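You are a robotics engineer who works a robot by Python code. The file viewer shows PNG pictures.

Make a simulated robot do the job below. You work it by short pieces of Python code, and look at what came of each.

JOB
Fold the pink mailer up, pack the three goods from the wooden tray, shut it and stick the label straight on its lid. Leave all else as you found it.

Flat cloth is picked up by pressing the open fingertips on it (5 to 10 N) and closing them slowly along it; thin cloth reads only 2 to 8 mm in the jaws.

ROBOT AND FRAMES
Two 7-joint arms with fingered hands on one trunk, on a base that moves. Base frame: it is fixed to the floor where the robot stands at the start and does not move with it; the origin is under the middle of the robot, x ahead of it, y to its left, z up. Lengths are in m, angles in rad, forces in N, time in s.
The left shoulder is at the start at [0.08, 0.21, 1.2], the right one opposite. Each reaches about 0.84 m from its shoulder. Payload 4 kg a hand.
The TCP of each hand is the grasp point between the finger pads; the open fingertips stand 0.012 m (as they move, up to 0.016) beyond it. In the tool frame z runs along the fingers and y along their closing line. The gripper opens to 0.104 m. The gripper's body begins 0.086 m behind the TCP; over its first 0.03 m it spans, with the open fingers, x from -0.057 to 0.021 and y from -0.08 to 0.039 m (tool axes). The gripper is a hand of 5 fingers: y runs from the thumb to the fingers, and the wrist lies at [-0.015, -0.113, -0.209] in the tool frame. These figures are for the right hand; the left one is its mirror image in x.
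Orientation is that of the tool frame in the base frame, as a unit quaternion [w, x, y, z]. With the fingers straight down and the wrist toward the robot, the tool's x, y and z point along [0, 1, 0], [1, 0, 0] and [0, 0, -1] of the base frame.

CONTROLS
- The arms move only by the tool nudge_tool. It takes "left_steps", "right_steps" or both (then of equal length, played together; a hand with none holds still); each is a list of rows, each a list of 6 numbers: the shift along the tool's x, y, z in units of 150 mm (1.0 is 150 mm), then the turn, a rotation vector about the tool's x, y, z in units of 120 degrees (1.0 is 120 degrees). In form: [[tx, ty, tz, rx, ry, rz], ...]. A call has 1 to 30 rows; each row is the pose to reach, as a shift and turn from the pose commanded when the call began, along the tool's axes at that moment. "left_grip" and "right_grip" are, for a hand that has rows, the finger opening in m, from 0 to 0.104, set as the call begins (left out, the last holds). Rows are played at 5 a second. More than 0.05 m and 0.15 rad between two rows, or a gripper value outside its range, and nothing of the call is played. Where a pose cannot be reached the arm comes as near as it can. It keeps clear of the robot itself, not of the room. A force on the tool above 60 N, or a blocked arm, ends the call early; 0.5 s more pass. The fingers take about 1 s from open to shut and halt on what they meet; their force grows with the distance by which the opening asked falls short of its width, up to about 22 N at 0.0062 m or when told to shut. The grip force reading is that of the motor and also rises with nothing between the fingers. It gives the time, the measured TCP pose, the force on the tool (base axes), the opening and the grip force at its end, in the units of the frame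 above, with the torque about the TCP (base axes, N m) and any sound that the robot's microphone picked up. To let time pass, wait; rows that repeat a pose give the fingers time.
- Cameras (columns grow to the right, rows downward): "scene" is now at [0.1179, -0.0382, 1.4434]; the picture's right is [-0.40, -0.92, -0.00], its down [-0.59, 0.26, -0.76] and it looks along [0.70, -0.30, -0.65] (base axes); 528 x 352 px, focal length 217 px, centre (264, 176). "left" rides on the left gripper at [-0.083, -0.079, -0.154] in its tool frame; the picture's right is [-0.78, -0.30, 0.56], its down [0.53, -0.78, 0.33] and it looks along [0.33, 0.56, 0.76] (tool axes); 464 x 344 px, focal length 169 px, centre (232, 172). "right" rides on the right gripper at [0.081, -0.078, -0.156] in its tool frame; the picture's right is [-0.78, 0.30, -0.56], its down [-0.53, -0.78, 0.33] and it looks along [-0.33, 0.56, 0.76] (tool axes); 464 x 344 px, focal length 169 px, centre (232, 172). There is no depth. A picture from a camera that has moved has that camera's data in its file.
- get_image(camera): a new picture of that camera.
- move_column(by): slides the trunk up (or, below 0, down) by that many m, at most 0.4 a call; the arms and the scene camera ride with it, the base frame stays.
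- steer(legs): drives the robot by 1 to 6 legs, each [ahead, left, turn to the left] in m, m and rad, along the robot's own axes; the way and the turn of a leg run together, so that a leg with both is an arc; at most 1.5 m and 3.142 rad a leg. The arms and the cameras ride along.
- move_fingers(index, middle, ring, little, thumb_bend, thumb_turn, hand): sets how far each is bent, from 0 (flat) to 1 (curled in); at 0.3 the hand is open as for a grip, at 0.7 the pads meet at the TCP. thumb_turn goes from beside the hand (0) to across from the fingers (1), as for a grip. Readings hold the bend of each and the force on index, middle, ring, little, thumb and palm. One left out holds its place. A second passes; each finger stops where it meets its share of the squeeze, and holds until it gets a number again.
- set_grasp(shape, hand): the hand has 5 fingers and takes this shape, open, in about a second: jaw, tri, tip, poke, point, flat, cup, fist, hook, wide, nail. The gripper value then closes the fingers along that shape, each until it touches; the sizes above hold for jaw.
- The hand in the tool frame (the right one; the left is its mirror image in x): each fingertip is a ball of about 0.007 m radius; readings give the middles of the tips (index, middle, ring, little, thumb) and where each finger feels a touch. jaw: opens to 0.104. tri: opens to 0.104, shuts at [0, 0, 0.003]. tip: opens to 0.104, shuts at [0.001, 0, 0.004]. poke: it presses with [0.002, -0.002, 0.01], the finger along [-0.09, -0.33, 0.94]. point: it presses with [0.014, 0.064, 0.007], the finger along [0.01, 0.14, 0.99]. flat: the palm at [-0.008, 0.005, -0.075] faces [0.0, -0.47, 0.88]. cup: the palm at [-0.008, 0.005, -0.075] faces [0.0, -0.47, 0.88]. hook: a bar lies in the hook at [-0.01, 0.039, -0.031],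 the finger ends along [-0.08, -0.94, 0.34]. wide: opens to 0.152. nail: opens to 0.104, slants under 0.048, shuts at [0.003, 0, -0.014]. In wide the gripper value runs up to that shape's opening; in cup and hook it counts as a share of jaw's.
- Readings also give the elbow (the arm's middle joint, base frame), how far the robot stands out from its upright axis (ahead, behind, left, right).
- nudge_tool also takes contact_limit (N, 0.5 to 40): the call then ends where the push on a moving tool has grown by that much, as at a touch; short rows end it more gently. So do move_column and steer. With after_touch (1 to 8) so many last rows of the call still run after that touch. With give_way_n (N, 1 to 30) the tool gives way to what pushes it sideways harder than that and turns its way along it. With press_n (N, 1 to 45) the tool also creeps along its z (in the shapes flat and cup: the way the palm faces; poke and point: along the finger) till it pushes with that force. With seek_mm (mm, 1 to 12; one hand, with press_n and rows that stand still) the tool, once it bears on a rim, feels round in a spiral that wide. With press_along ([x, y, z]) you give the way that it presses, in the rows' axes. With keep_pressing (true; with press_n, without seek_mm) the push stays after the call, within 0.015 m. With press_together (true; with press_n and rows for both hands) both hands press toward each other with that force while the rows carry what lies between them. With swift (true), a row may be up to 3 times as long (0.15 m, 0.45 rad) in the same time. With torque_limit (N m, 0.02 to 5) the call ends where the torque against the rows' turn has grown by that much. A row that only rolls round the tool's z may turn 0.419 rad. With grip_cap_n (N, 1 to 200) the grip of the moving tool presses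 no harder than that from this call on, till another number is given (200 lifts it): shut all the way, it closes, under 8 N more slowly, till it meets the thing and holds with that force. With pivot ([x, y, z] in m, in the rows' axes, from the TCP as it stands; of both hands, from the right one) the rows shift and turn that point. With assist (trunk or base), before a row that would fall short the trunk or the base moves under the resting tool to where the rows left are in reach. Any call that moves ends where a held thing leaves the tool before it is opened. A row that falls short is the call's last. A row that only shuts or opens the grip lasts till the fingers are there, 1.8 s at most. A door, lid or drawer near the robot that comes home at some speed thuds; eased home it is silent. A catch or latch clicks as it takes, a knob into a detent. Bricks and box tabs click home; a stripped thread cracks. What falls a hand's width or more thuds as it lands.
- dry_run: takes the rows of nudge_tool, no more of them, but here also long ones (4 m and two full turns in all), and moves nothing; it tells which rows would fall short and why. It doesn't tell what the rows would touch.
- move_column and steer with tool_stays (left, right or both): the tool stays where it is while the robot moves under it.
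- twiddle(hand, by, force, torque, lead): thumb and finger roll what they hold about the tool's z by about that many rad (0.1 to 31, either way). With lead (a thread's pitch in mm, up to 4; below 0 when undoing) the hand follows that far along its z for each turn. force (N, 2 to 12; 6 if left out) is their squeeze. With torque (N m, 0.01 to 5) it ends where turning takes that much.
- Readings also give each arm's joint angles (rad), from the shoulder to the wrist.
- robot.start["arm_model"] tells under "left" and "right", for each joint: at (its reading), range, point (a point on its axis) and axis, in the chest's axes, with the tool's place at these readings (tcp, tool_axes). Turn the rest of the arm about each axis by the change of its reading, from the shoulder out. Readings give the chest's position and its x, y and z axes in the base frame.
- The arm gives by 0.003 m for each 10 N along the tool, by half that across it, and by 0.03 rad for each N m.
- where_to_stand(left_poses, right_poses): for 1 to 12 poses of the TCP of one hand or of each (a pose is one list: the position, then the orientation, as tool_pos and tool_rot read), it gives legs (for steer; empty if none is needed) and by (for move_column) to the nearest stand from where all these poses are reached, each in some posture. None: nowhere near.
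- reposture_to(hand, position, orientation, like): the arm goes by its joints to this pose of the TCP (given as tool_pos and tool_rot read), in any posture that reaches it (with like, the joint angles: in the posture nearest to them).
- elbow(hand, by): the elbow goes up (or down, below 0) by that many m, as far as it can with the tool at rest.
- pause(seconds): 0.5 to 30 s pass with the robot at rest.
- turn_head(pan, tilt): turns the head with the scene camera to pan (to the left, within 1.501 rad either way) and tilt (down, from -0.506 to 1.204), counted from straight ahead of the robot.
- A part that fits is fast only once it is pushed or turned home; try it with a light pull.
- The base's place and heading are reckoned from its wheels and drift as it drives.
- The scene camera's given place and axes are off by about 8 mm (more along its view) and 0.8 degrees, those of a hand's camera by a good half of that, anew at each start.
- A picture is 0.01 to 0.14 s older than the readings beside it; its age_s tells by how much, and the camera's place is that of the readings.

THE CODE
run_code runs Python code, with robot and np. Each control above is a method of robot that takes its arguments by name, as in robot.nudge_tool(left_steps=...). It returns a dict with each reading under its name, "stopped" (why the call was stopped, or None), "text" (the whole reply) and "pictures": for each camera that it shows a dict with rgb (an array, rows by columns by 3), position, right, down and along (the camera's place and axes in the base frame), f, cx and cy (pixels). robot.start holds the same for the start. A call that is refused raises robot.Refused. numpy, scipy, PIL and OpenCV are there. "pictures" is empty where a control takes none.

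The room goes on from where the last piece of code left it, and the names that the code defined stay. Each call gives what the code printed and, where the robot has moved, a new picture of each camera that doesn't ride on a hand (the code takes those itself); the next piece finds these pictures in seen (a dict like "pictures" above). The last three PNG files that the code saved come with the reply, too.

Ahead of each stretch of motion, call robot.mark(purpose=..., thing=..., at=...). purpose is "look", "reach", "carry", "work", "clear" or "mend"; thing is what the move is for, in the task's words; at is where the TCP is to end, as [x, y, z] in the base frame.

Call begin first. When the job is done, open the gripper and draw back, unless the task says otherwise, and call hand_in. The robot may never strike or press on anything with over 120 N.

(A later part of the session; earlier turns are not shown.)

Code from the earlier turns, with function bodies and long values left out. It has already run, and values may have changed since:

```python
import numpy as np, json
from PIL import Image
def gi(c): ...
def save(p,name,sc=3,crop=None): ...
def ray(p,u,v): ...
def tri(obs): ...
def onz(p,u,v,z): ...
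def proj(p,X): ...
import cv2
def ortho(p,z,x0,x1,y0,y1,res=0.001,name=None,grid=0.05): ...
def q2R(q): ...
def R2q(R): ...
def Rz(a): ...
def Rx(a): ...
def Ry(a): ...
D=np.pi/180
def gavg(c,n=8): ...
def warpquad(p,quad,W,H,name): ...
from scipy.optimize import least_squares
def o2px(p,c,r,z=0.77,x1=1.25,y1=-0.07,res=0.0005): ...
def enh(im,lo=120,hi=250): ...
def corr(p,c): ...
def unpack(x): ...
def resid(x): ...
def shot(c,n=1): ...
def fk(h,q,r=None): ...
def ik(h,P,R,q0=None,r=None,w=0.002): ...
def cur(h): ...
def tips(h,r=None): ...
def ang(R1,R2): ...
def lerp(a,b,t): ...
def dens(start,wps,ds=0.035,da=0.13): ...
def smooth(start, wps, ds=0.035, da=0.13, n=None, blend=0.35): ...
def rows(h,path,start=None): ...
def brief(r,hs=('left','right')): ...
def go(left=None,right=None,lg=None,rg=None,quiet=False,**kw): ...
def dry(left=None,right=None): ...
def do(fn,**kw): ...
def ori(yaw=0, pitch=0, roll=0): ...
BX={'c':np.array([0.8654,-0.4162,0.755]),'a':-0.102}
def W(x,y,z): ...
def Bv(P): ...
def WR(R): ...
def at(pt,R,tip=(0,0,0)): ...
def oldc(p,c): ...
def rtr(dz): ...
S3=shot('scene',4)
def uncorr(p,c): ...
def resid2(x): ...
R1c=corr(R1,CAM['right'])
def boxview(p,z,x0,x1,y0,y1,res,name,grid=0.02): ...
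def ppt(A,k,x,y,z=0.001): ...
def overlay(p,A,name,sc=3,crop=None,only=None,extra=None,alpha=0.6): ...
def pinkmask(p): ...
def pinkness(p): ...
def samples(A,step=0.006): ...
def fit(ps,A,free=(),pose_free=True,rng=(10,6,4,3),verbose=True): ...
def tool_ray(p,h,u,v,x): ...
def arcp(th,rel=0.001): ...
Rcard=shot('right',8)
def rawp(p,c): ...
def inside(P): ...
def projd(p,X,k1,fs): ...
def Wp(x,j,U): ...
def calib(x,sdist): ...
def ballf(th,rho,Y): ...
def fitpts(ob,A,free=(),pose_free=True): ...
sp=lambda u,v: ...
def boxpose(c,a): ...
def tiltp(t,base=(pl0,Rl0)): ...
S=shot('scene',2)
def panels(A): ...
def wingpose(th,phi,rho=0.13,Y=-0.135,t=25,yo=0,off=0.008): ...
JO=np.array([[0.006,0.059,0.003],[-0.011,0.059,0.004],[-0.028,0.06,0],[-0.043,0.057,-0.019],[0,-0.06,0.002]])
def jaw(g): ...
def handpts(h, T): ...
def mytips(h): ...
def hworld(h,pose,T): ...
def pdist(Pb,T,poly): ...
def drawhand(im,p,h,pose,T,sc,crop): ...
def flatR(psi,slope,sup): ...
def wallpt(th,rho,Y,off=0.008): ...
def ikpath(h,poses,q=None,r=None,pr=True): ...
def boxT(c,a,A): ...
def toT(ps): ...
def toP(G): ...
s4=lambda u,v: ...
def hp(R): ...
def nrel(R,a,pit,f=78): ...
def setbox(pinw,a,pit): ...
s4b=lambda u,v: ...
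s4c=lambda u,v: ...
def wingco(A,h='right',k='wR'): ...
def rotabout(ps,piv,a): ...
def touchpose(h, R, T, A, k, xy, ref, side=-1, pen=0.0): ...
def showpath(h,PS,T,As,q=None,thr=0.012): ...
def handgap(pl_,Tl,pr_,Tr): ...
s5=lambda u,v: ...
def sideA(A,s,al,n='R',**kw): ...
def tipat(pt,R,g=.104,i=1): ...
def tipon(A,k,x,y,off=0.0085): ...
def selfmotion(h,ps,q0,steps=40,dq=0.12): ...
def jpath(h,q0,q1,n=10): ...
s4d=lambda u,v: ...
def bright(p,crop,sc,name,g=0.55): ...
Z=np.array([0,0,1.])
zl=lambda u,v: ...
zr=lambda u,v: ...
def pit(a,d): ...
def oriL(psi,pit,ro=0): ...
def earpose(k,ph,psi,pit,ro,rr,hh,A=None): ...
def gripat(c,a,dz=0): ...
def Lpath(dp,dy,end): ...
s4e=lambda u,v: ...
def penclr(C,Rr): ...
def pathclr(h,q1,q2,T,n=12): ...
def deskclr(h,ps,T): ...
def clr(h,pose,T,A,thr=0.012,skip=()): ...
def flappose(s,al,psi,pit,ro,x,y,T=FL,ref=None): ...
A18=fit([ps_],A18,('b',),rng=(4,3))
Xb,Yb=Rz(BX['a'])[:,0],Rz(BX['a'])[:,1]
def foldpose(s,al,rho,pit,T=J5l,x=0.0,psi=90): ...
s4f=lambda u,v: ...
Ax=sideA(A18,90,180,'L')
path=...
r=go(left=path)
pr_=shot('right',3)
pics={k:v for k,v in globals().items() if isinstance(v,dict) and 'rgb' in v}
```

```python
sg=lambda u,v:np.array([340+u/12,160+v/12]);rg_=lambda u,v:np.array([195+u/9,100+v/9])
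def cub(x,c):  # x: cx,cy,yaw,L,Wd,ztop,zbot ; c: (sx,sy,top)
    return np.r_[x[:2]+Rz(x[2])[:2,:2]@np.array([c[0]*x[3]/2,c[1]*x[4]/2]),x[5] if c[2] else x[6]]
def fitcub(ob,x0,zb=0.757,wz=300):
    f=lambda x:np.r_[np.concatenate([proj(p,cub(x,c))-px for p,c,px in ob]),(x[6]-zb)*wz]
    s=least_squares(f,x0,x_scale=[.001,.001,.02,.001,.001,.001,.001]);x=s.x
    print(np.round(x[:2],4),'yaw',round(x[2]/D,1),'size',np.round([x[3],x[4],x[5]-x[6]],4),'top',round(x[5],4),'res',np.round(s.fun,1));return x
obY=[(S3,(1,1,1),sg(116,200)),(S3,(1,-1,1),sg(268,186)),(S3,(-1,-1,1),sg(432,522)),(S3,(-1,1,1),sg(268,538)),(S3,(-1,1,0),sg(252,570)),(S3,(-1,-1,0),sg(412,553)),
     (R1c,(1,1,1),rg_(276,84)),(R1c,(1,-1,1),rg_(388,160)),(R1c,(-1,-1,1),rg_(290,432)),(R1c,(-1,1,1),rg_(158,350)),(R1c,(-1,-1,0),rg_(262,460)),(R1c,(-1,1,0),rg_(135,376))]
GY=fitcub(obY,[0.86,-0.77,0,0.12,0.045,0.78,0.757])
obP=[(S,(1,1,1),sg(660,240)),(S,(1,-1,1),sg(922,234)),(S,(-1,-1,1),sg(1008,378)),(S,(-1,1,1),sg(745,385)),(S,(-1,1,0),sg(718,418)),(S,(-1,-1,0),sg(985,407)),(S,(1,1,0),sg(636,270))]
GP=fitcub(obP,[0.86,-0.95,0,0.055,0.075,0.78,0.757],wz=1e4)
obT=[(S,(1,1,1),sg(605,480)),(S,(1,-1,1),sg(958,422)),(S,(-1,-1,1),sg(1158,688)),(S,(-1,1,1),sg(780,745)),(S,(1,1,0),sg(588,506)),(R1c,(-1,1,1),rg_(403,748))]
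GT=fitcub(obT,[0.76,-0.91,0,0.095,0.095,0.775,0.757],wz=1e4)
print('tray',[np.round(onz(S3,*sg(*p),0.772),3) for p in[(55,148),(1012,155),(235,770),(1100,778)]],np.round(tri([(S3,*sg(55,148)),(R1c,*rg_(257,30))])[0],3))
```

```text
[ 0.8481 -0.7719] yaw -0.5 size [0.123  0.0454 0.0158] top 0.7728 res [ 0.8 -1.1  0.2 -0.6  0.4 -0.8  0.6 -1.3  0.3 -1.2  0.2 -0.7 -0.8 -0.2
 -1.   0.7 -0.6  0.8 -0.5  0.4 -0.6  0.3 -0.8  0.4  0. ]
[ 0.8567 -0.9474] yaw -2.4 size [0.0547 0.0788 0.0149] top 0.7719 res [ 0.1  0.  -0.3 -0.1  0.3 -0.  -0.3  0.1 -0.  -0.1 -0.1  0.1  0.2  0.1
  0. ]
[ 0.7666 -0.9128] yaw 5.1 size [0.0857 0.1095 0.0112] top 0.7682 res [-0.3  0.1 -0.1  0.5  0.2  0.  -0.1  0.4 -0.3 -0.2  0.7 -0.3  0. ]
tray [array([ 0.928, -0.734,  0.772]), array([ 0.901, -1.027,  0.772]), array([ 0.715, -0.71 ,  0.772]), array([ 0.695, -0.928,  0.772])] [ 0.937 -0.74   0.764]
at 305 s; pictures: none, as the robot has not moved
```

```python
A20=dict(sideA(A18,90,180,'L'),efL=90,ebL=90)
PR,RR=cur('right');PL,RL=cur('left');bxB=dict(BX)
up=[(PR+Z*dz-Yb*dy-Xb*dx,RR) for dz,dy,dx in[(0.02,0.002,0),(0.05,0.006,0.003),(0.085,0.012,0.008),(0.118,0.022,0.014)]]
print([clr('right',p,JO,A20,0.015) for p in up])
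robot.mark(purpose='clear',thing='pink mailer',at=[float(v) for v in up[-1][0]])
r=go(right=up,left=[(PL,RL),(PL,RL),(PL+Z*0.004+Xb*0.0005,RL),(PL+Z*0.008+Xb*0.001+Yb*0.001,RL)])
print(np.round(Bv(tips('left')),4))
PL,RL=cur('left');gL=(Bv(PL),Rz(BX['a']).T@RL)
bxC=dict(c=np.array([0.772,-0.465,0.7515]),a=0.0*D)
ts=(1-np.cos(np.linspace(0,np.pi,9)[1:]))/2
Lp=[(bxB['c']*(1-t)+bxC['c']*t+Rz(bxB['a']*(1-t)+bxC['a']*t)@gL[0],Rz(bxB['a']*(1-t)+bxC['a']*t)@gL[1]) for t in ts]
Rp=smooth(cur('right'),[(np.array([0.71,-0.78,0.90]),ori(62,-4)),(np.array([0.825,-0.935,0.87]),ori(-2,0))],ds=0.04,da=0.14)
q=None
for p in Rp[::3]+[Rp[-1]]:
    q,e,J=ik('right',*p,q);print(np.round(p[0],3),np.round(q,2),round(e,4),clr('right',p,JO,A20,0.03))
r_=dry(Lp,Rp)
```

```text
[{}, {}, {}, {}]
t 307.6 stopped: None
  left pos [0.6779, -0.4055, 0.7853] F [-1.4, -0.9, 3.9] T [-0.06, 0.03, -0.08] gap 0.014 ff [9.9, 4.2, 2.4, 0.5, 17.0, 0.0] q [-0.312, 0.312, 0.026, 1.682, 0.538, -1.703, -1.009]
  right pos [0.6932, -0.6502, 0.8804] F [0.4, -0.2, -0.2] T [0.01, -0.04, 0.02] gap 0.0968 ff [0.0, 0.0, 0.1, 0.0, 0.0, 0.1] q [0.915, 1.016, -1.098, 1.506, 1.459, -1.831, -1.199]
  > left_touch: [[-0.0066, 0.0163, 0.0025], [0.0103, 0.0165, 0.0029], [0.0281, 0.016, 0.0003], [0.0418, 0.0154, -0.0123], [-0.0009, 0.0066, -0.0003]]
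  > left joints allow a turn about the tool's z of: [2.793, -4.363]
  > right joints allow a turn about the tool's z of: [2.269, -2.094]
[[-0.0153  0.1133  0.0299]
 [ 0.0004  0.1119  0.0298]
 [ 0.0177  0.1131  0.0328]
 [ 0.0322  0.1124  0.0448]
 [-0.011   0.1319  0.0317]]
[ 0.697 -0.683  0.885] [ 0.99  1.02 -1.06  1.48  1.45 -1.82 -1.18] 0.0 {}
[ 0.712 -0.777  0.898] [ 1.14  1.03 -0.96  1.37  1.41 -1.74 -1.1 ] 0.0 {'wR': ('r6', 25)}
[ 0.753 -0.838  0.889] [ 1.14  1.05 -0.91  1.23  1.29 -1.54 -0.9 ] 0.0 {}
[ 0.796 -0.896  0.878] [ 1.09  1.07 -0.88  1.07  1.14 -1.32 -0.64] 0.0 {}
[ 0.825 -0.935  0.87 ] [ 1.03  1.1  -0.87  0.94  1.02 -1.18 -0.42] 0.0 {}
DRY every row is in reach
left fingertips at the last pose, as now bent (base frame): [[0.755, -0.351, 0.78], [0.772, -0.352, 0.779], [0.789, -0.351, 0.783], [0.803, -0.351, 0.794], [0.76, -0.332, 0.782]]
right fingertips at the last pose, as now bent (base frame): [[0.885, -0.932, 0.867], [0.884, -0.949, 0.866], [0.885, -0.966, 0.87], [0.881, -0.981, 0.889], [0.767, -0.934, 0.869]]
at 308 s; pictures: scene
```

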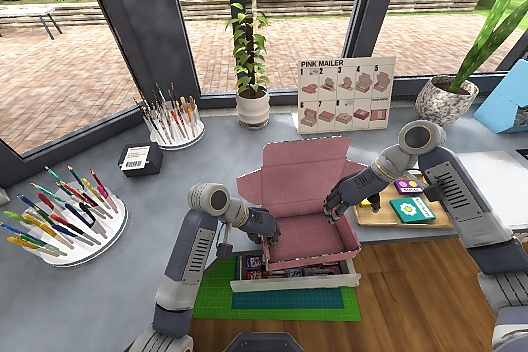

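```python
robot.mark(purpose='carry',thing='pink mailer',at=[float(v) for v in Lp[-1][0]])
r=go(left=Lp,right=Rp,rg=0.075)
BX.update(bxC)
ps_=shot('scene',4);pr_=shot('right',5);pl_=shot('left',3)
BX['a']=-3*D;BX['c']=cur('left')[0]*[1,1,0]-Rz(BX['a'])@gL[0]*[1,1,0]+[0,0,0.7515]
A20=fit([ps_],A20,('b',),rng=(10,6,4,3));print(np.round(Bv(tips('left')),4))
overlay(ps_,A20,'a.png',4,(160,80,460,320));save(pr_,'b.png',2.6)
```

```text
t 312.1 stopped: None
  left pos [0.7626, -0.331, 0.785] F [-1.3, -1.9, 3.2] T [-0.07, 0.0, -0.04] gap 0.014 ff [11.0, 4.5, 2.2, 0.0, 16.6, 0.0] q [-0.101, 0.525, 0.089, 1.389, 0.565, -1.803, -1.307]
  right pos [0.8252, -0.9362, 0.8699] F [-0.7, -0.8, 0.1] T [0.02, 0.02, -0.03] gap 0.0757 ff [0.1, 0.0, 0.0, 0.1, 0.1, 0.1] q [1.049, 1.117, -0.906, 0.951, 1.051, -1.171, -0.41]
  > left_touch: [[-0.0057, 0.0166, 0.003], [0.0107, 0.0166, 0.0028], [0.0273, 0.0161, 0.0004], -, [-0.0009, 0.0079, 0.0012]]
  > left joints allow a turn about the tool's z of: [2.269, -4.363]
  > right joints allow a turn about the tool's z of: [2.094, -0.698]
fit [ 0.7753 -0.4657  0.7515] 1.74 {'b': 83.0} n [396] med 0.35
[[-0.0146  0.1146  0.0296]
 [ 0.0018  0.1133  0.0308]
 [ 0.0177  0.1129  0.0332]
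 [ 0.033   0.1124  0.0443]
 [-0.01    0.1322  0.0308]]
at 312 s; pictures: scene, a.png, b.png
```

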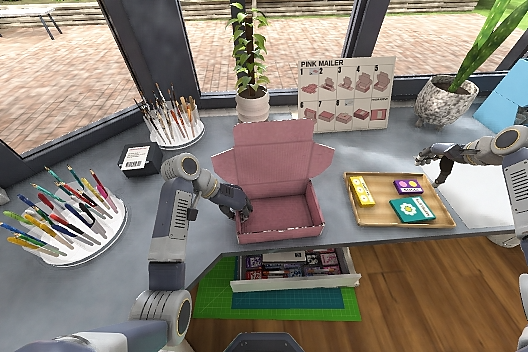

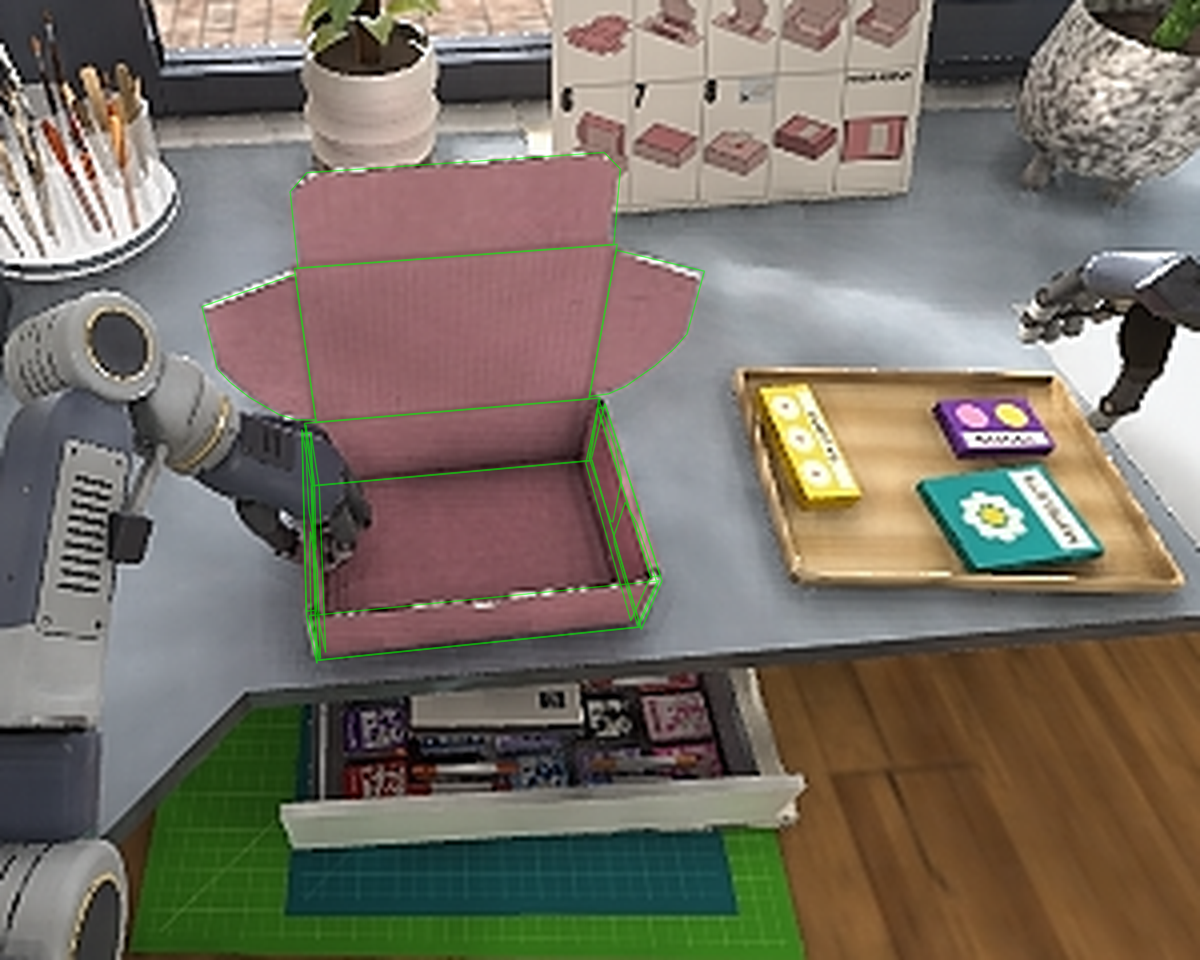

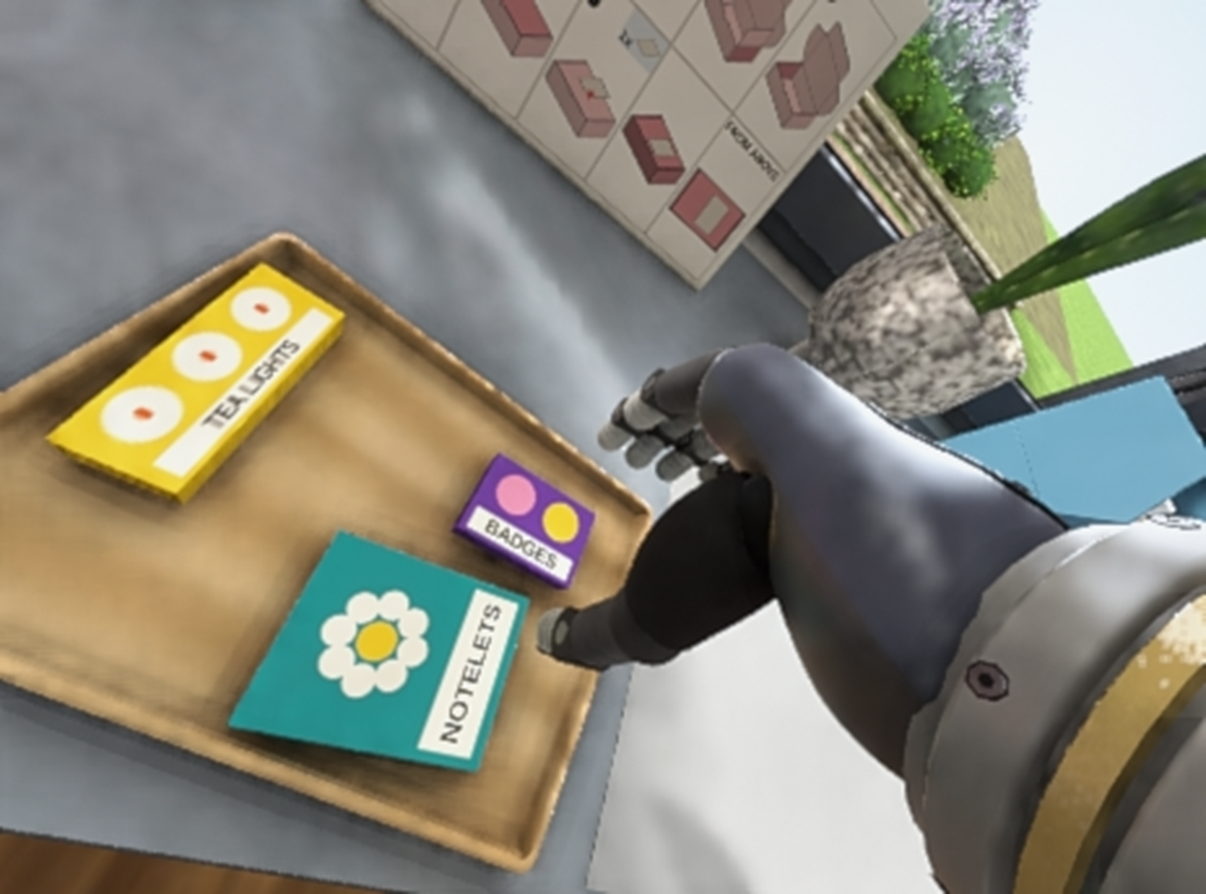

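```python
ps_=shot('scene',8);pr_=shot('right',8)
save(ps_,'a.png',10,(340,165,460,232));save(pr_,'b.png',7,(0,80,170,210));save(pr_,'c.png',6,(70,160,260,344))
```

```text
at 312 s; pictures: a.png, b.png, c.png
```

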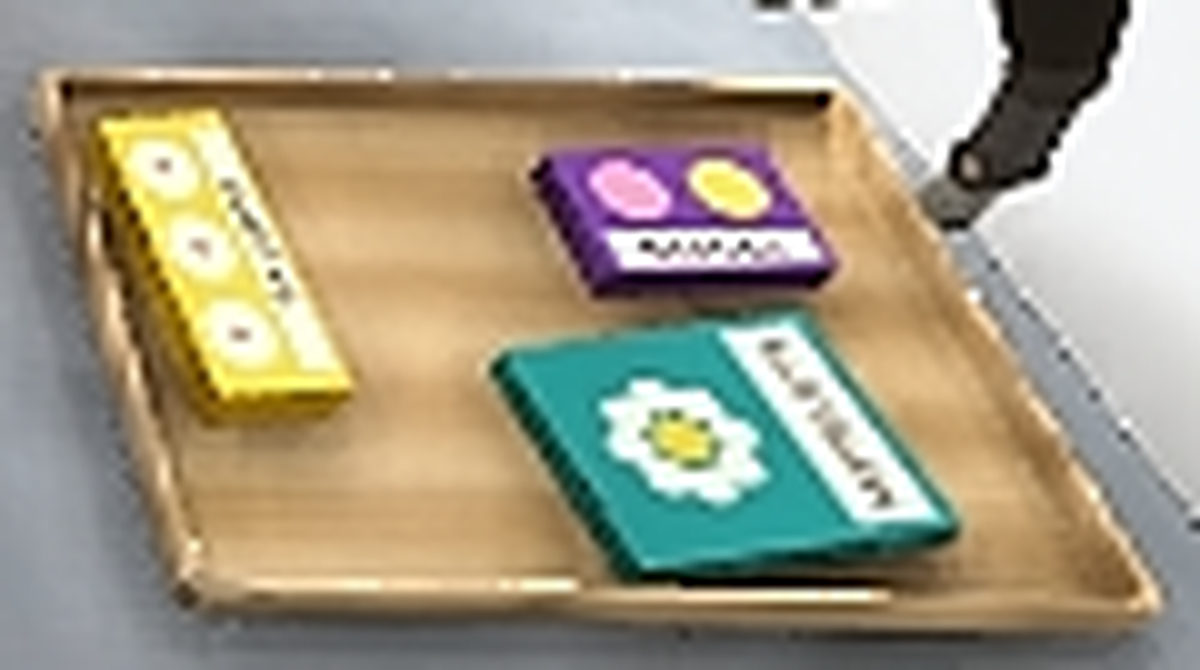

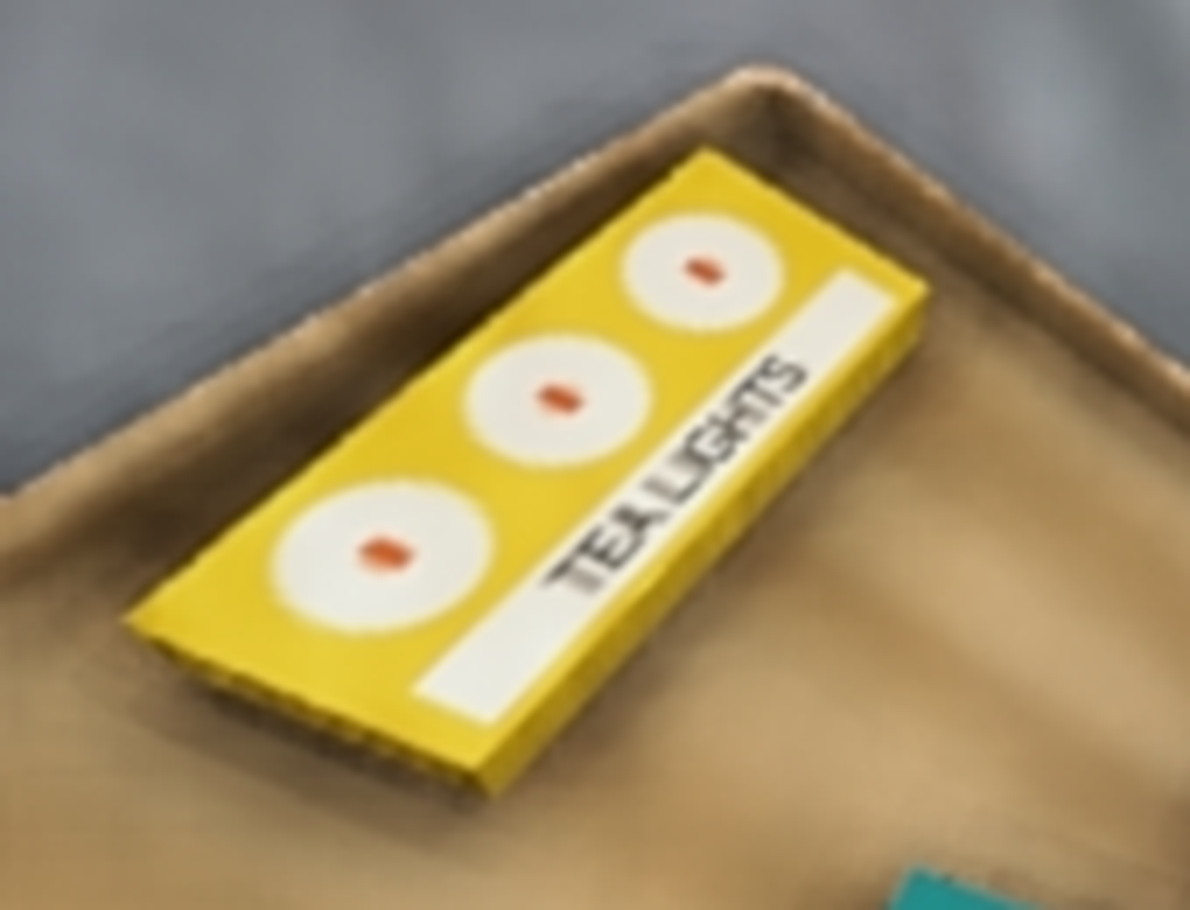

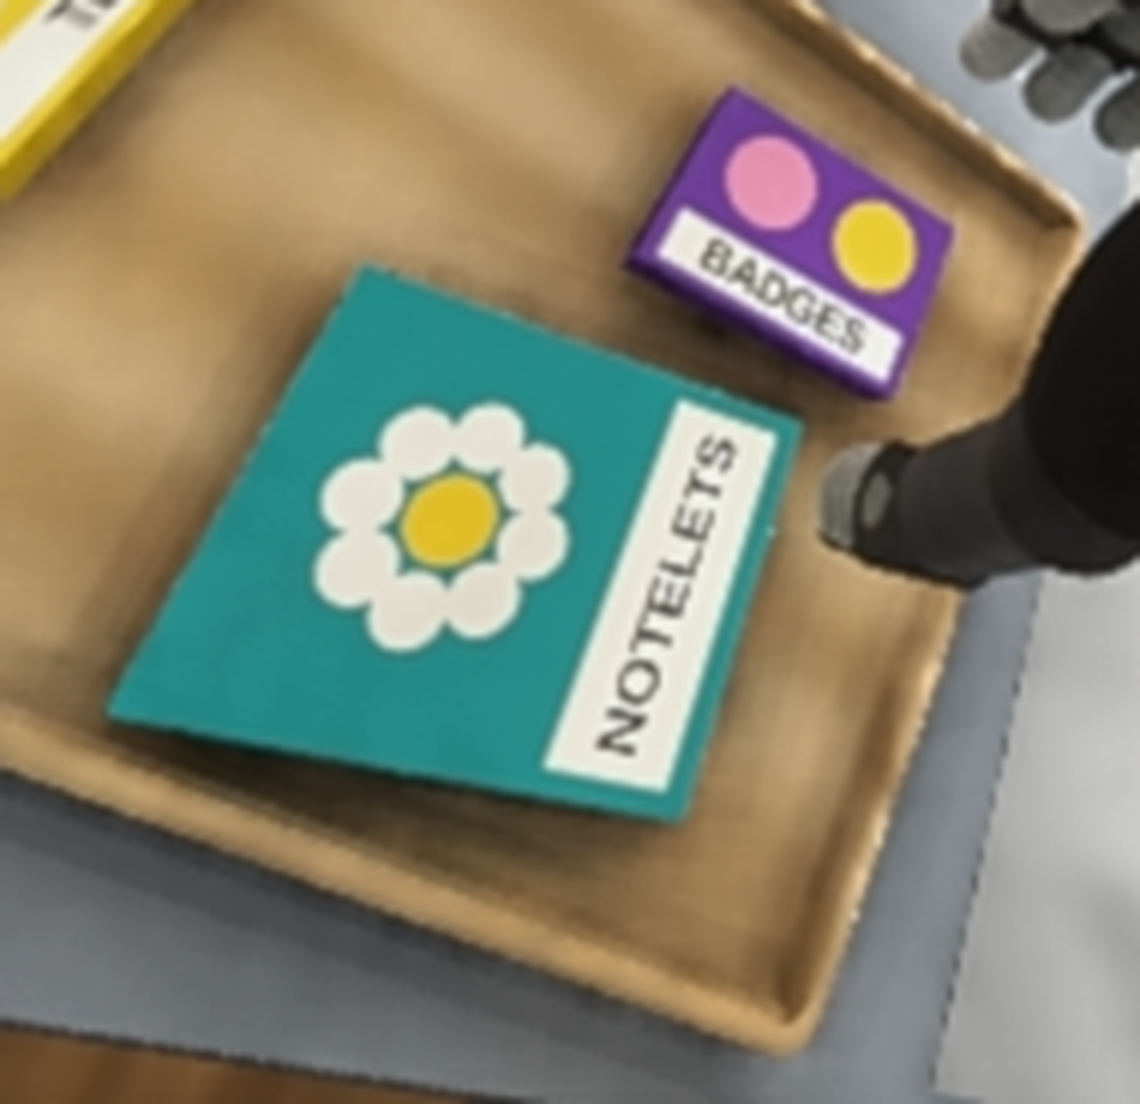

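```python
sa=lambda u,v:np.array([340+u/10,165+v/10]);rb=lambda u,v:np.array([u/7,80+v/7]);rc=lambda u,v:np.array([70+u/6,160+v/6])
pairs={'Y11':(sa(98,120),rb(706,144)),'Y1-1':(sa(220,108),rb(932,288)),'Y-1-1':(sa(354,388),rb(476,772)),'Y-11':(sa(220,398),rb(120,622)),
'P11':(sa(545,150),rc(733,86)),'P1-1':(sa(768,143),rc(955,228)),'P-1-1':(sa(838,268),rc(898,395)),'P-11':(sa(612,275),rc(634,255)),
'T11':(sa(505,353),rc(362,264)),'T1-1':(sa(797,305),rc(803,420)),'T-1-1':(sa(962,522),rc(686,822)),'T-11':(sa(645,570),rc(108,715)),
'trayFL':(sa(45,75),rb(765,72)),'trayFR':(sa(840,82),rc(1078,215)),'trayNR':(sa(1155,598),rc(800,1045))}
for k,(a,b) in pairs.items():
    X,res=tri([(ps_,*a),(pr_,*b)]);print(k,np.round(X,4),res,np.round(onz(pr_,*b,0.771)[:2],4))
def ob2(n): return [(p,tuple(int(v) for v in c)+(1,),pairs[n+''.join(c)][i]) for c in(('1','1'),('1','-1'),('-1','-1'),('-1','1')) for i,p in enumerate((ps_,pr_))]
GY=fitcub(ob2('Y')+[(pr_,(-1,-1,0),rb(490,800)),(pr_,(1,-1,0),rb(922,338)),(ps_,(-1,1,0),sa(207,426))],GY,wz=1)
GP=fitcub(ob2('P')+[(pr_,(-1,1,0),rc(622,268)),(ps_,(-1,1,0),sa(595,300)),(ps_,(1,1,0),sa(528,178))],GP,wz=1)
GT=fitcub(ob2('T')+[(ps_,(1,1,0),sa(490,374))],GT,wz=1)
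print('front rim inner',[np.round(onz(pr_,*rc(*p),0.768),4) for p in[(0,712),(400,872),(785,1018)]],'left rim inner',[np.round(onz(pr_,*rb(*p),0.768),4) for p in[(0,520),(400,285),(740,85)]])
print('desk edge',[np.round(onz(pr_,*rc(*p),0.751),4) for p in[(0,1020),(500,1100)]])
```

```text
Y11 [ 0.909  -0.7483  0.7774] [0.0003 0.0003] [ 0.9134 -0.7453]
Y1-1 [ 0.9091 -0.7939  0.778 ] [0.0008 0.0008] [ 0.9126 -0.7923]
Y-1-1 [ 0.7884 -0.7937  0.777 ] [0.0003 0.0003] [ 0.789  -0.7922]
Y-11 [ 0.7883 -0.7484  0.7769] [0. 0.] [ 0.7891 -0.7457]
P11 [ 0.8857 -0.9084  0.771 ] [0.0009 0.0009] [ 0.8848 -0.9086]
P1-1 [ 0.8786 -0.985   0.7766] [0.0006 0.0006] [ 0.8809 -0.9881]
P-1-1 [ 0.8297 -0.9888  0.7667] [0.0006 0.0006] [ 0.828  -0.9871]
P-11 [ 0.8305 -0.9054  0.7708] [0.0002 0.0002] [ 0.8303 -0.9054]
T11 [ 0.8027 -0.8543  0.77  ] [0.0001 0.0001] [ 0.8025 -0.8543]
T1-1 [ 0.8123 -0.9624  0.7711] [0.0012 0.0012] [ 0.8115 -0.9632]
T-1-1 [ 0.7272 -0.9685  0.7719] [0.0014 0.0014] [ 0.7262 -0.9701]
T-11 [ 0.7192 -0.8604  0.771 ] [0.0006 0.0006] [ 0.7187 -0.8608]
trayFL [ 0.9387 -0.7408  0.7688] [0.0002 0.0002] [ 0.9368 -0.7419]
trayFR [ 0.9039 -1.0254  0.778 ] [0.0004 0.0004] [ 0.9078 -1.0302]
trayNR [ 0.6966 -1.0096  0.7738] [0.001 0.001] [ 0.6954 -1.0123]
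[ 0.8483 -0.7713] yaw -0.1 size [0.1205 0.0451 0.0188] top 0.7777 res [ 0.2 -0.1  0.1  0.5  0.1  0.4 -0.1 -0.1  0.2  0.  -0.4 -0.1  0.2 -0.1
 -0.2 -0.   0.6 -0.1  0.1 -0.5 -0.4  0.3  0. ]
[ 0.8565 -0.9476] yaw -2.2 size [0.0545 0.0807 0.014 ] top 0.7702 res [ 0.1  0.5 -0.2 -0.2 -0.3  0.5  0.3 -0.3  0.5 -0.  -0.4  0.1  0.2  0.1
  0.5  0.1 -0.2 -0.3 -0.  -0.1  0.1  0.1 -0. ]
[ 0.7649 -0.9118] yaw 4.4 size [0.0846 0.109  0.0133] top 0.771 res [ 0.  -0.2  0.1 -0.3  0.7  0.5 -0.2  0.1  0.7  0.3 -0.3 -0.8  0.4  0.3
 -0.1  0.2 -0.1 -0.1  0. ]
front rim inner [array([ 0.7151, -0.8462,  0.768 ]), array([ 0.7071, -0.9193,  0.768 ]), array([ 0.6985, -1.0087,  0.768 ])] left rim inner [array([ 0.7959, -0.7252,  0.768 ]), array([ 0.8568, -0.7316,  0.768 ]), array([ 0.9325, -0.7395,  0.768 ])]
desk edge [array([ 0.6741, -0.8726,  0.751 ]), array([ 0.6743, -0.961 ,  0.751 ])]
at 312 s; pictures: none, as the robot has not moved
```

```python
Xb,Yb=Rz(BX['a'])[:,0],Rz(BX['a'])[:,1]
PL,RL=cur('left')
Lp=[(PL,RL),(PL-Yb*0.003+Z*0.008,RL),(PL-Yb*0.005+Z*0.04,RL),(PL-Yb*0.002+Z*0.072,RL)]
Lp+=smooth(Lp[-1],[(PL+Yb*0.03+Z*0.10-Xb*0.01,Rz(10*D)@RL),(np.array([0.765,-0.235,0.90]),ori(-50,8))],ds=0.04,da=0.14)
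gp=np.array([0.8570,-0.941,0.7693]);Rg=ori(-2.2,0)
Rp=smooth(cur('right'),[(gp+Z*0.06-[0.005,0,0],Rg),(gp+Z*0.022,Rg)],n=5)
print([clr('left',p,jaw(0.045),A20,0.008) for p in Lp])
robot.mark(purpose='reach',thing='purple badges pack',at=[float(v) for v in gp])
r=go(left=Lp,lg=0.045,right=Rp,rg=0.061)
print(np.round(tips('right'),4))
pr_=shot('right',4);ps_=shot('scene',3)
def drawcub(p,x,name,sc,crop,extra=()):
    im=Image.fromarray(p['rgb']).crop(crop);im=np.array(im.resize((int(im.width*sc),int(im.height*sc)),Image.LANCZOS))
    px=lambda P:tuple(int(round(v)) for v in (proj(p,P)-crop[:2])*sc-0.5)
    for xx in (x if isinstance(x,list) else [x]):
        cs=[(1,1),(1,-1),(-1,-1),(-1,1)]
        for i in range(4): cv2.line(im,px(cub(xx,cs[i]+(1,))),px(cub(xx,cs[(i+1)%4]+(1,))),(0,255,0),1,cv2.LINE_AA)
    for P in extra: cv2.circle(im,px(P),4,(255,0,0),1)
    Image.fromarray(im).save(name)
drawcub(pr_,[GP,GT],'a.png',5,(100,110,330,310),extra=list(tips('right')))
```

```text
[{'efL': ('i8', 7), 'iL': ('i8', 3)}, {'iL': ('i8', 6)}, {}, {}, {}, {}, {}, {}, {}, {}]
t 315.5 stopped: None
  left pos [0.764, -0.2336, 0.8984] F [-0.2, 0.3, 0.2] T [0.01, 0.03, 0.03] gap 0.0446 ff [0.0, 0.0, 0.0, 0.1, 0.0, 0.0] q [0.063, 0.461, 0.265, 1.869, 0.602, -1.861, -0.805]
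  right pos [0.8588, -0.9419, 0.7903] F [-0.7, 0.2, -0.8] T [0.03, 0.0, -0.01] gap 0.0616 ff [0.1, 0.0, 0.0, 0.0, 0.0, 0.0] q [0.89, 1.08, -0.864, 0.637, 1.07, -0.962, -0.569]
  > left joints allow a turn about the tool's z of: [2.967, -4.363]
  > right joints allow a turn about the tool's z of: [1.745, -0.349]
[[ 0.8969 -0.9372  0.7868]
 [ 0.8958 -0.9545  0.7863]
 [ 0.896  -0.971   0.7911]
 [ 0.8972 -0.9857  0.8025]
 [ 0.8205 -0.9401  0.7869]]
at 315 s; pictures: scene, a.png
```

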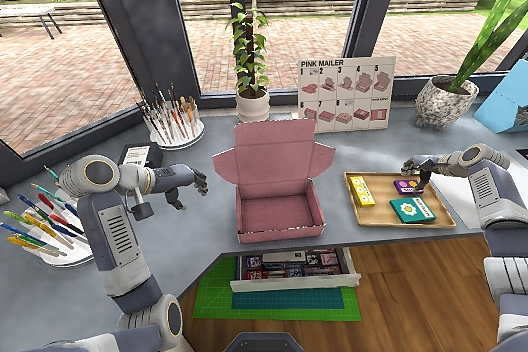

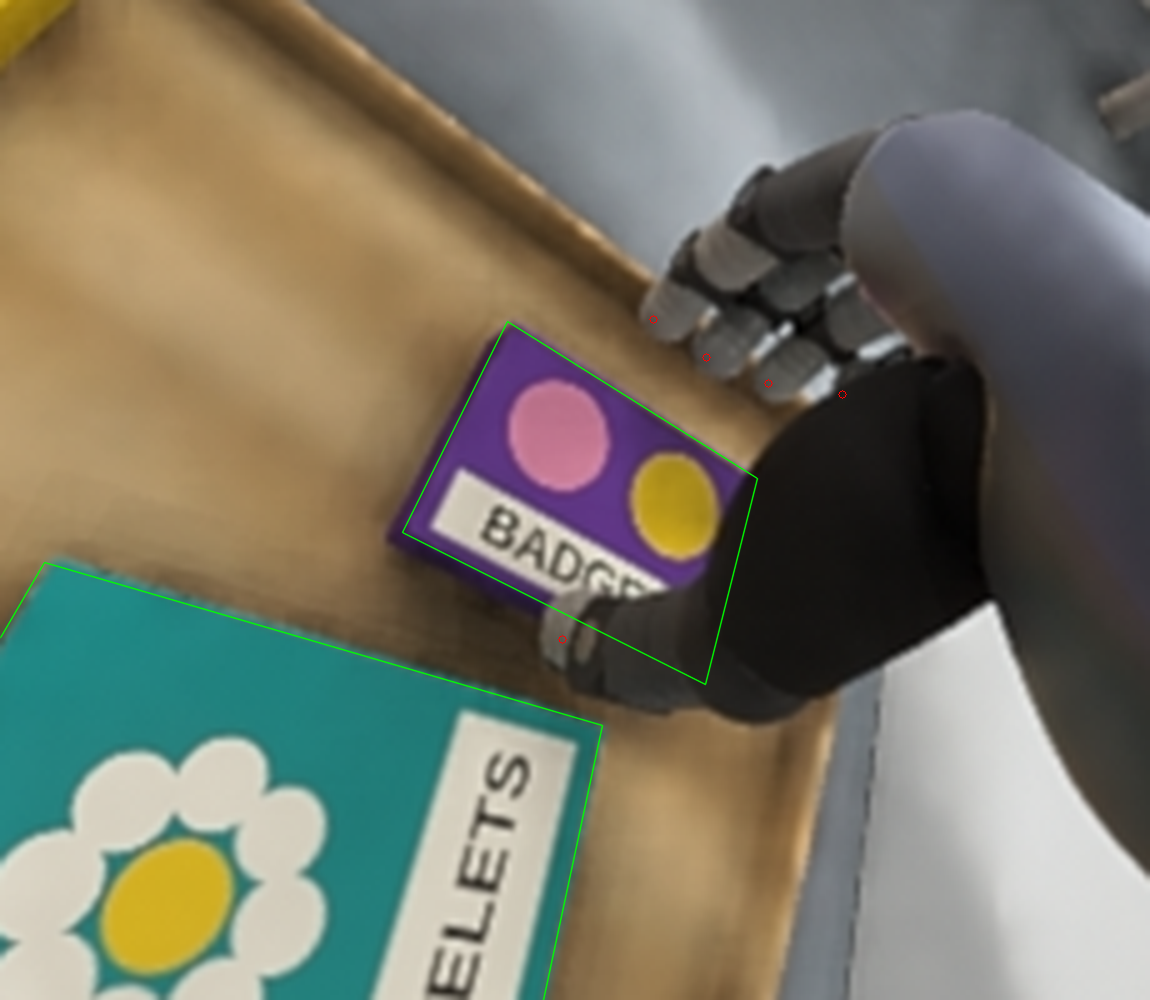

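```python
P0,R0=cur('right')
path=[(np.array([0.8578,P0[1],z]),R0) for z in(0.782,0.775,0.7705,0.768)]
r=go(right=path,contact_limit=4);print(np.round(tips('right'),4))
if r['right_tool_pos'][2]<0.7735:
    P0,R0=cur('right')
    r=go(right=[(P0,R0)]*5,rg=0.0);print(np.round(tips('right'),4),r['right_finger_force'])
pr_=shot('right',3);drawcub(pr_,[GP,GT],'a.png',5,(100,110,330,310),extra=list(tips('right')))
```

```text
t 317.0 stopped: None
  left pos [0.7651, -0.2332, 0.8983] F [0.7, -0.4, 0.2] T [-0.01, 0.01, -0.01] gap 0.0446 ff [0.1, 0.0, 0.0, 0.1, 0.0, 0.0] q [0.065, 0.464, 0.265, 1.869, 0.602, -1.864, -0.806]
  right pos [0.8576, -0.9412, 0.7676] F [0.0, -0.2, -0.1] T [0.0, 0.0, 0.02] gap 0.0616 ff [0.0, 0.1, 0.0, 0.0, 0.0, 0.0] q [0.869, 1.059, -0.85, 0.579, 1.08, -0.918, -0.62]
  > right joints allow a turn about the tool's z of: [1.571, -0.349]
[[ 0.8957 -0.9365  0.7641]
 [ 0.8946 -0.9538  0.7636]
 [ 0.8948 -0.9703  0.7684]
 [ 0.896  -0.985   0.7798]
 [ 0.8193 -0.9394  0.7642]]
t 318.7 stopped: None
  left pos [0.7651, -0.2332, 0.8983] F [-1.1, -0.6, -0.5] T [-0.01, -0.01, 0.0] gap 0.0446 ff [0.0, 0.0, 0.0, 0.1, 0.0, 0.0] q [0.065, 0.464, 0.265, 1.869, 0.602, -1.864, -0.806]
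  right pos [0.8575, -0.9414, 0.7676] F [0.5, 0.4, 0.1] T [-0.01, 0.04, 0.0] gap 0.0448 ff [11.3, 7.3, 2.3, 0.0, 21.0, 0.1] q [0.869, 1.059, -0.85, 0.579, 1.08, -0.916, -0.62]
  > left_mean force: [-0.11, 0.14, -0.13]
  > right_mean force: [-0.23, 0.06, 0.13]
  > right_touch: [[0.0056, 0.0269, 0.0039], [-0.0106, 0.0255, 0.0043], [-0.0282, 0.0245, 0.0007], -, [0.0005, -0.0283, 0.0031]]
  > right joints allow a turn about the tool's z of: [1.571, -0.349]
[[ 0.8889 -0.9365  0.7642]
 [ 0.8878 -0.9536  0.7642]
 [ 0.8869 -0.9702  0.7672]
 [ 0.8833 -0.9847  0.7792]
 [ 0.8249 -0.9387  0.7652]] 21.8
at 319 s; pictures: scene, a.png
```

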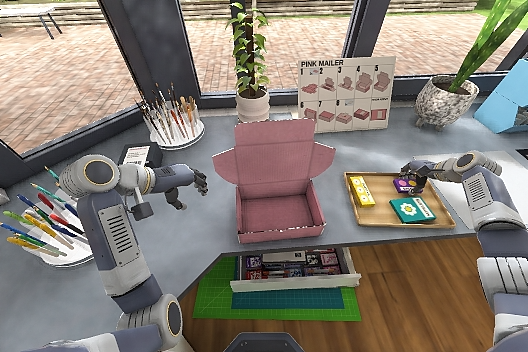

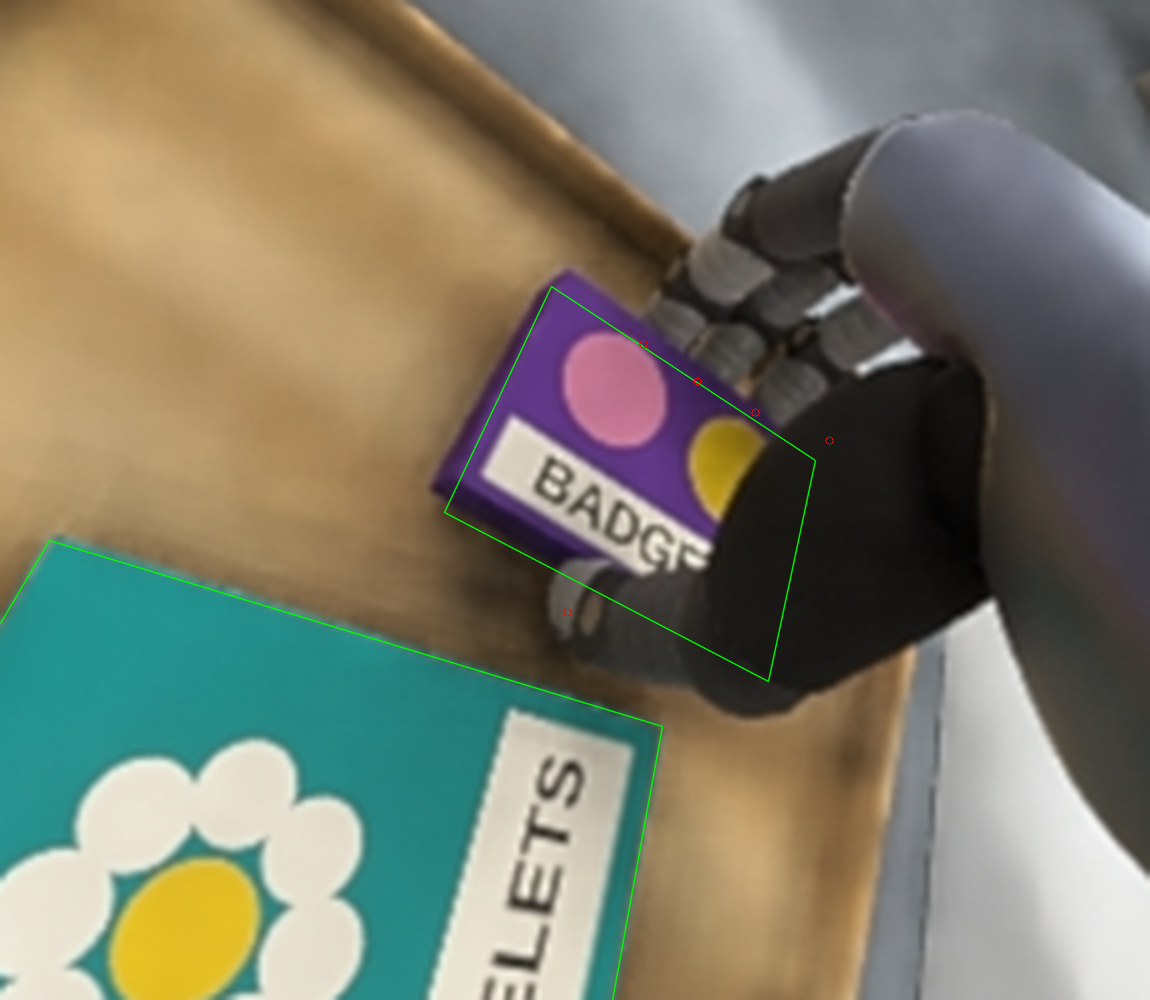

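```python
P0,R0=cur('right');TR=mytips('right')
Rb=ori(0,0);over=at((0.003,0.060,0.105),Rb);low=at((0.003,0.061,0.028),Rb)
wps=[(P0+Z*0.035,R0),(np.array([0.81,-0.86,0.868]),ori(0,0)),(np.array([0.777,-0.70,0.878]),ori(1,0)),at((0.003,0.02,0.122),Rb),at((0.003,0.061,0.085),Rb),low]
path=smooth((P0,R0),wps,ds=0.04,blend=0.25);print(len(path))
q=None
for p in path:
    q,e,J=ik('right',*p,q);c=clr('right',p,TR,A20,0.012)
    if c or e>0.001: print(np.round(Bv(p[0]),3),np.round(q,2),round(e,4),c)
print(handgap(cur('left'),mytips('left'),low,TR),[np.round(Bv(p[0])[1:],3) for p in path[8:]])
robot.mark(purpose='carry',thing='purple badges pack',at=[float(v) for v in W(0.003,0.061,0.014)])
r=go(right=path)
if not r['stopped']:
    r=go(right=[at((0.003,0.061,z),Rb) for z in(0.02,0.015,0.0115)],contact_limit=2.5)
    print(np.round(Bv(cur('right')[0]),4))
pr_=shot('right',3);save(pr_,'a.png',2.5)
```

```text
18
('i2', 'cam', 72) [array([-0.204,  0.126]), array([-0.166,  0.125]), array([-0.128,  0.125]), array([-0.09 ,  0.124]), array([-0.051,  0.123]), array([-0.013,  0.122]), array([0.022, 0.116]), array([0.048, 0.095]), array([0.06 , 0.064]), array([0.061, 0.028])]
t 323.3 stopped: None
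  left pos [0.7647, -0.2321, 0.8975] F [-0.3, -0.1, -0.5] T [0.0, 0.01, -0.01] gap 0.0446 ff [0.0, 0.1, 0.1, 0.1, 0.0, 0.1] q [0.063, 0.463, 0.265, 1.868, 0.602, -1.861, -0.808]
  right pos [0.7802, -0.4042, 0.7802] F [-0.2, 0.7, -0.8] T [-0.01, 0.01, 0.0] gap 0.0443 ff [11.0, 7.2, 2.6, 0.0, 20.8, 0.0] q [0.239, 0.745, -1.285, 1.532, 0.176, -1.375, 1.002]
  > right_touch: [[0.0064, 0.027, 0.0034], [-0.0107, 0.0256, 0.0039], [-0.0269, 0.0257, 0.0006], -, [0.0001, -0.0276, 0.0029]]
  > right joints allow a turn about the tool's z of: [1.396, -2.618]
t 324.8 stopped: stopped in row 3 (right hand): the force on the tool changed by as much as was asked; the commanded pose now lies on the row's line, as far along as the tool got
  left pos [0.7647, -0.2321, 0.8976] F [-0.2, -0.3, 0.6] T [0.01, 0.01, 0.02] gap 0.0446 ff [0.1, 0.1, 0.0, 0.0, 0.0, 0.0] q [0.065, 0.464, 0.265, 1.868, 0.602, -1.864, -0.806]
  right pos [0.775, -0.4044, 0.7662] F [-0.3, 0.5, -0.1] T [-0.07, -0.05, -0.02] gap 0.0443 ff [11.4, 7.3, 2.7, 0.0, 21.3, 0.0] q [0.26, 0.726, -1.325, 1.525, 0.159, -1.34, 1.014]
  > right_touch: [[0.0056, 0.0274, 0.0047], [-0.0113, 0.026, 0.004], [-0.0268, 0.0263, 0.0001], -, [0.0001, -0.0279, 0.0036]]
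  > right joints allow a turn about the tool's z of: [1.396, -2.618]
  > stopped in row 3 (right hand): the force on the tool changed by as much as was asked; the commanded pose now lies on the row's line, as far along as the tool got
[0.0015 0.0613 0.0147]
at 325 s; pictures: scene, a.png
```

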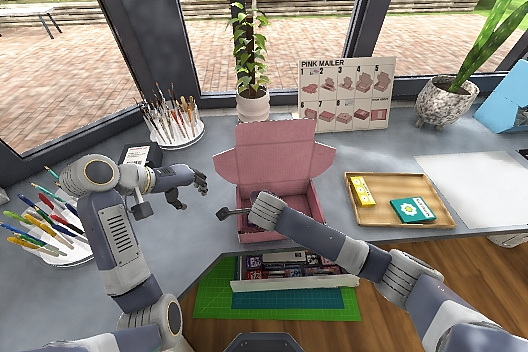

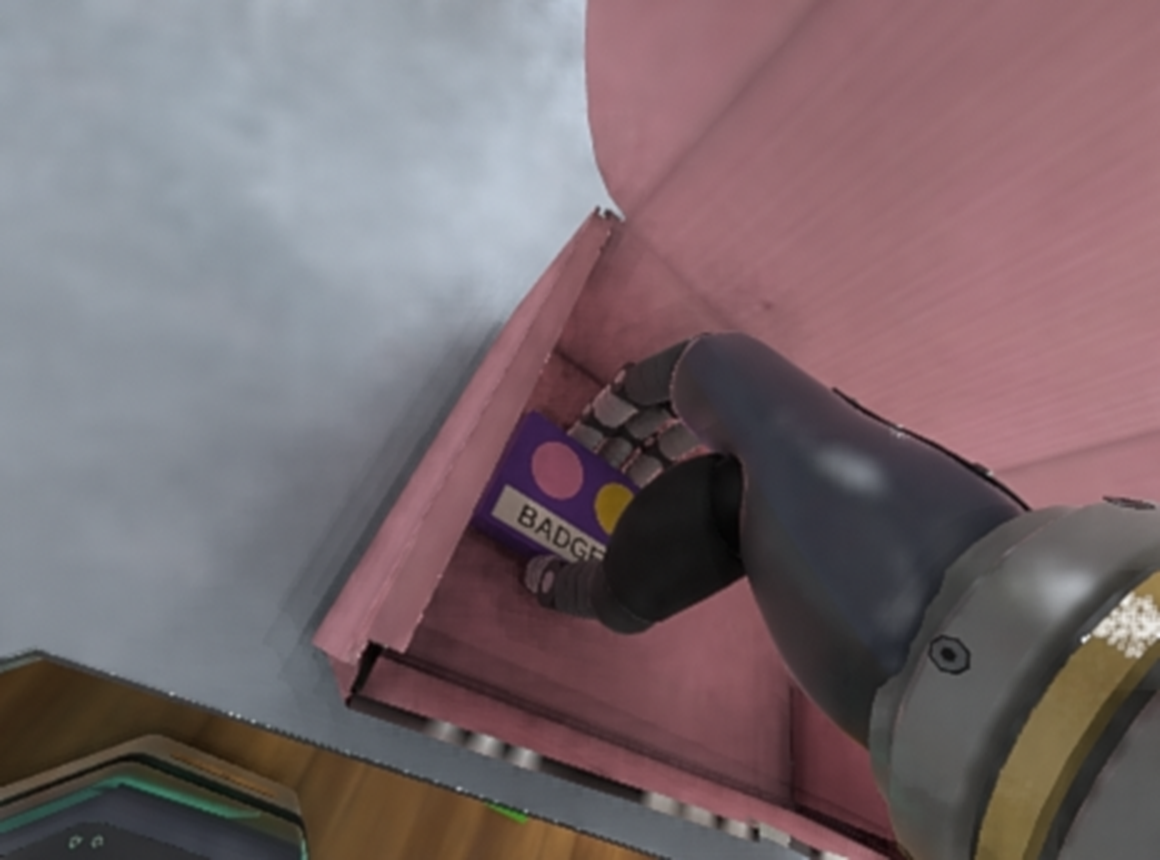

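```python
P0,R0=cur('right')
robot.mark(purpose='clear',thing='purple badges pack',at=[float(v) for v in P0+Z*0.1])
r=go(right=[(P0,R0),(P0+Z*0.003,R0),(P0+Z*0.03,R0),(P0+Z*0.065-Yb*0.006,R0)],rg=0.07)
gt=np.array([0.7688,-0.929,0.7677]);Rt=ori(4.4,0)
path=smooth(cur('right'),[at((0.0,0.02,0.112),Rb),(np.array([0.77,-0.70,0.868]),ori(2,0)),(gt+np.array([0,0.02,0.075]),Rt),(gt+Z*0.021,Rt)],ds=0.042,blend=0.25)
print(len(path),[clr('right',p,jaw(0.092),A20,0.008) for p in path[:9]])
robot.mark(purpose='reach',thing='teal notelets pack',at=[float(v) for v in gt])
r=go(right=path,rg=0.092);print(np.round(tips('right'),4))
pr_=shot('right',4);ps_=shot('scene',3)
drawcub(pr_,[GT],'a.png',5,(90,90,330,310),extra=list(tips('right'))+[t*[1,1,0]+[0,0,0.764] for t in tips('right')[[0,4]]]);overlay(ps_,A20,'b.png',4,(160,80,460,320),only=('base','f'))
```

```text
t 327.0 stopped: None
  left pos [0.7647, -0.2321, 0.8974] F [0.0, 0.1, 0.0] T [-0.01, -0.02, -0.02] gap 0.0446 ff [0.0, 0.0, 0.0, 0.1, 0.0, 0.0] q [0.065, 0.464, 0.265, 1.868, 0.602, -1.864, -0.806]
  right pos [0.7767, -0.4116, 0.8307] F [-0.2, 0.5, -0.5] T [-0.01, -0.02, 0.01] gap 0.0713 ff [0.1, 0.0, 0.1, 0.0, 0.0, 0.0] q [0.244, 0.813, -1.225, 1.639, 0.25, -1.504, 0.958]
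  > right joints allow a turn about the tool's z of: [2.443, -3.142]
14 [{}, {}, {}, {}, {}, {}, {}, {}, {}]
t 330.8 stopped: None
  left pos [0.7647, -0.2337, 0.8988] F [-0.2, 0.1, 0.3] T [0.0, -0.01, 0.03] gap 0.0446 ff [0.0, 0.0, 0.1, 0.0, 0.0, 0.0] q [0.063, 0.461, 0.265, 1.866, 0.602, -1.859, -0.808]
  right pos [0.7678, -0.9304, 0.7876] F [-0.6, 0.1, -0.1] T [0.02, -0.01, -0.01] gap 0.0934 ff [0.0, 0.0, 0.0, 0.1, 0.1, 0.0] q [1.216, 0.909, -0.97, 1.052, 1.079, -1.114, -0.642]
  > right joints allow a turn about the tool's z of: [2.618, -0.873]
[[ 0.8201 -0.92    0.783 ]
 [ 0.8223 -0.9366  0.7831]
 [ 0.8231 -0.9532  0.7873]
 [ 0.8238 -0.9686  0.8042]
 [ 0.7144 -0.9348  0.7847]]
at 331 s; pictures: scene, a.png, b.png
```

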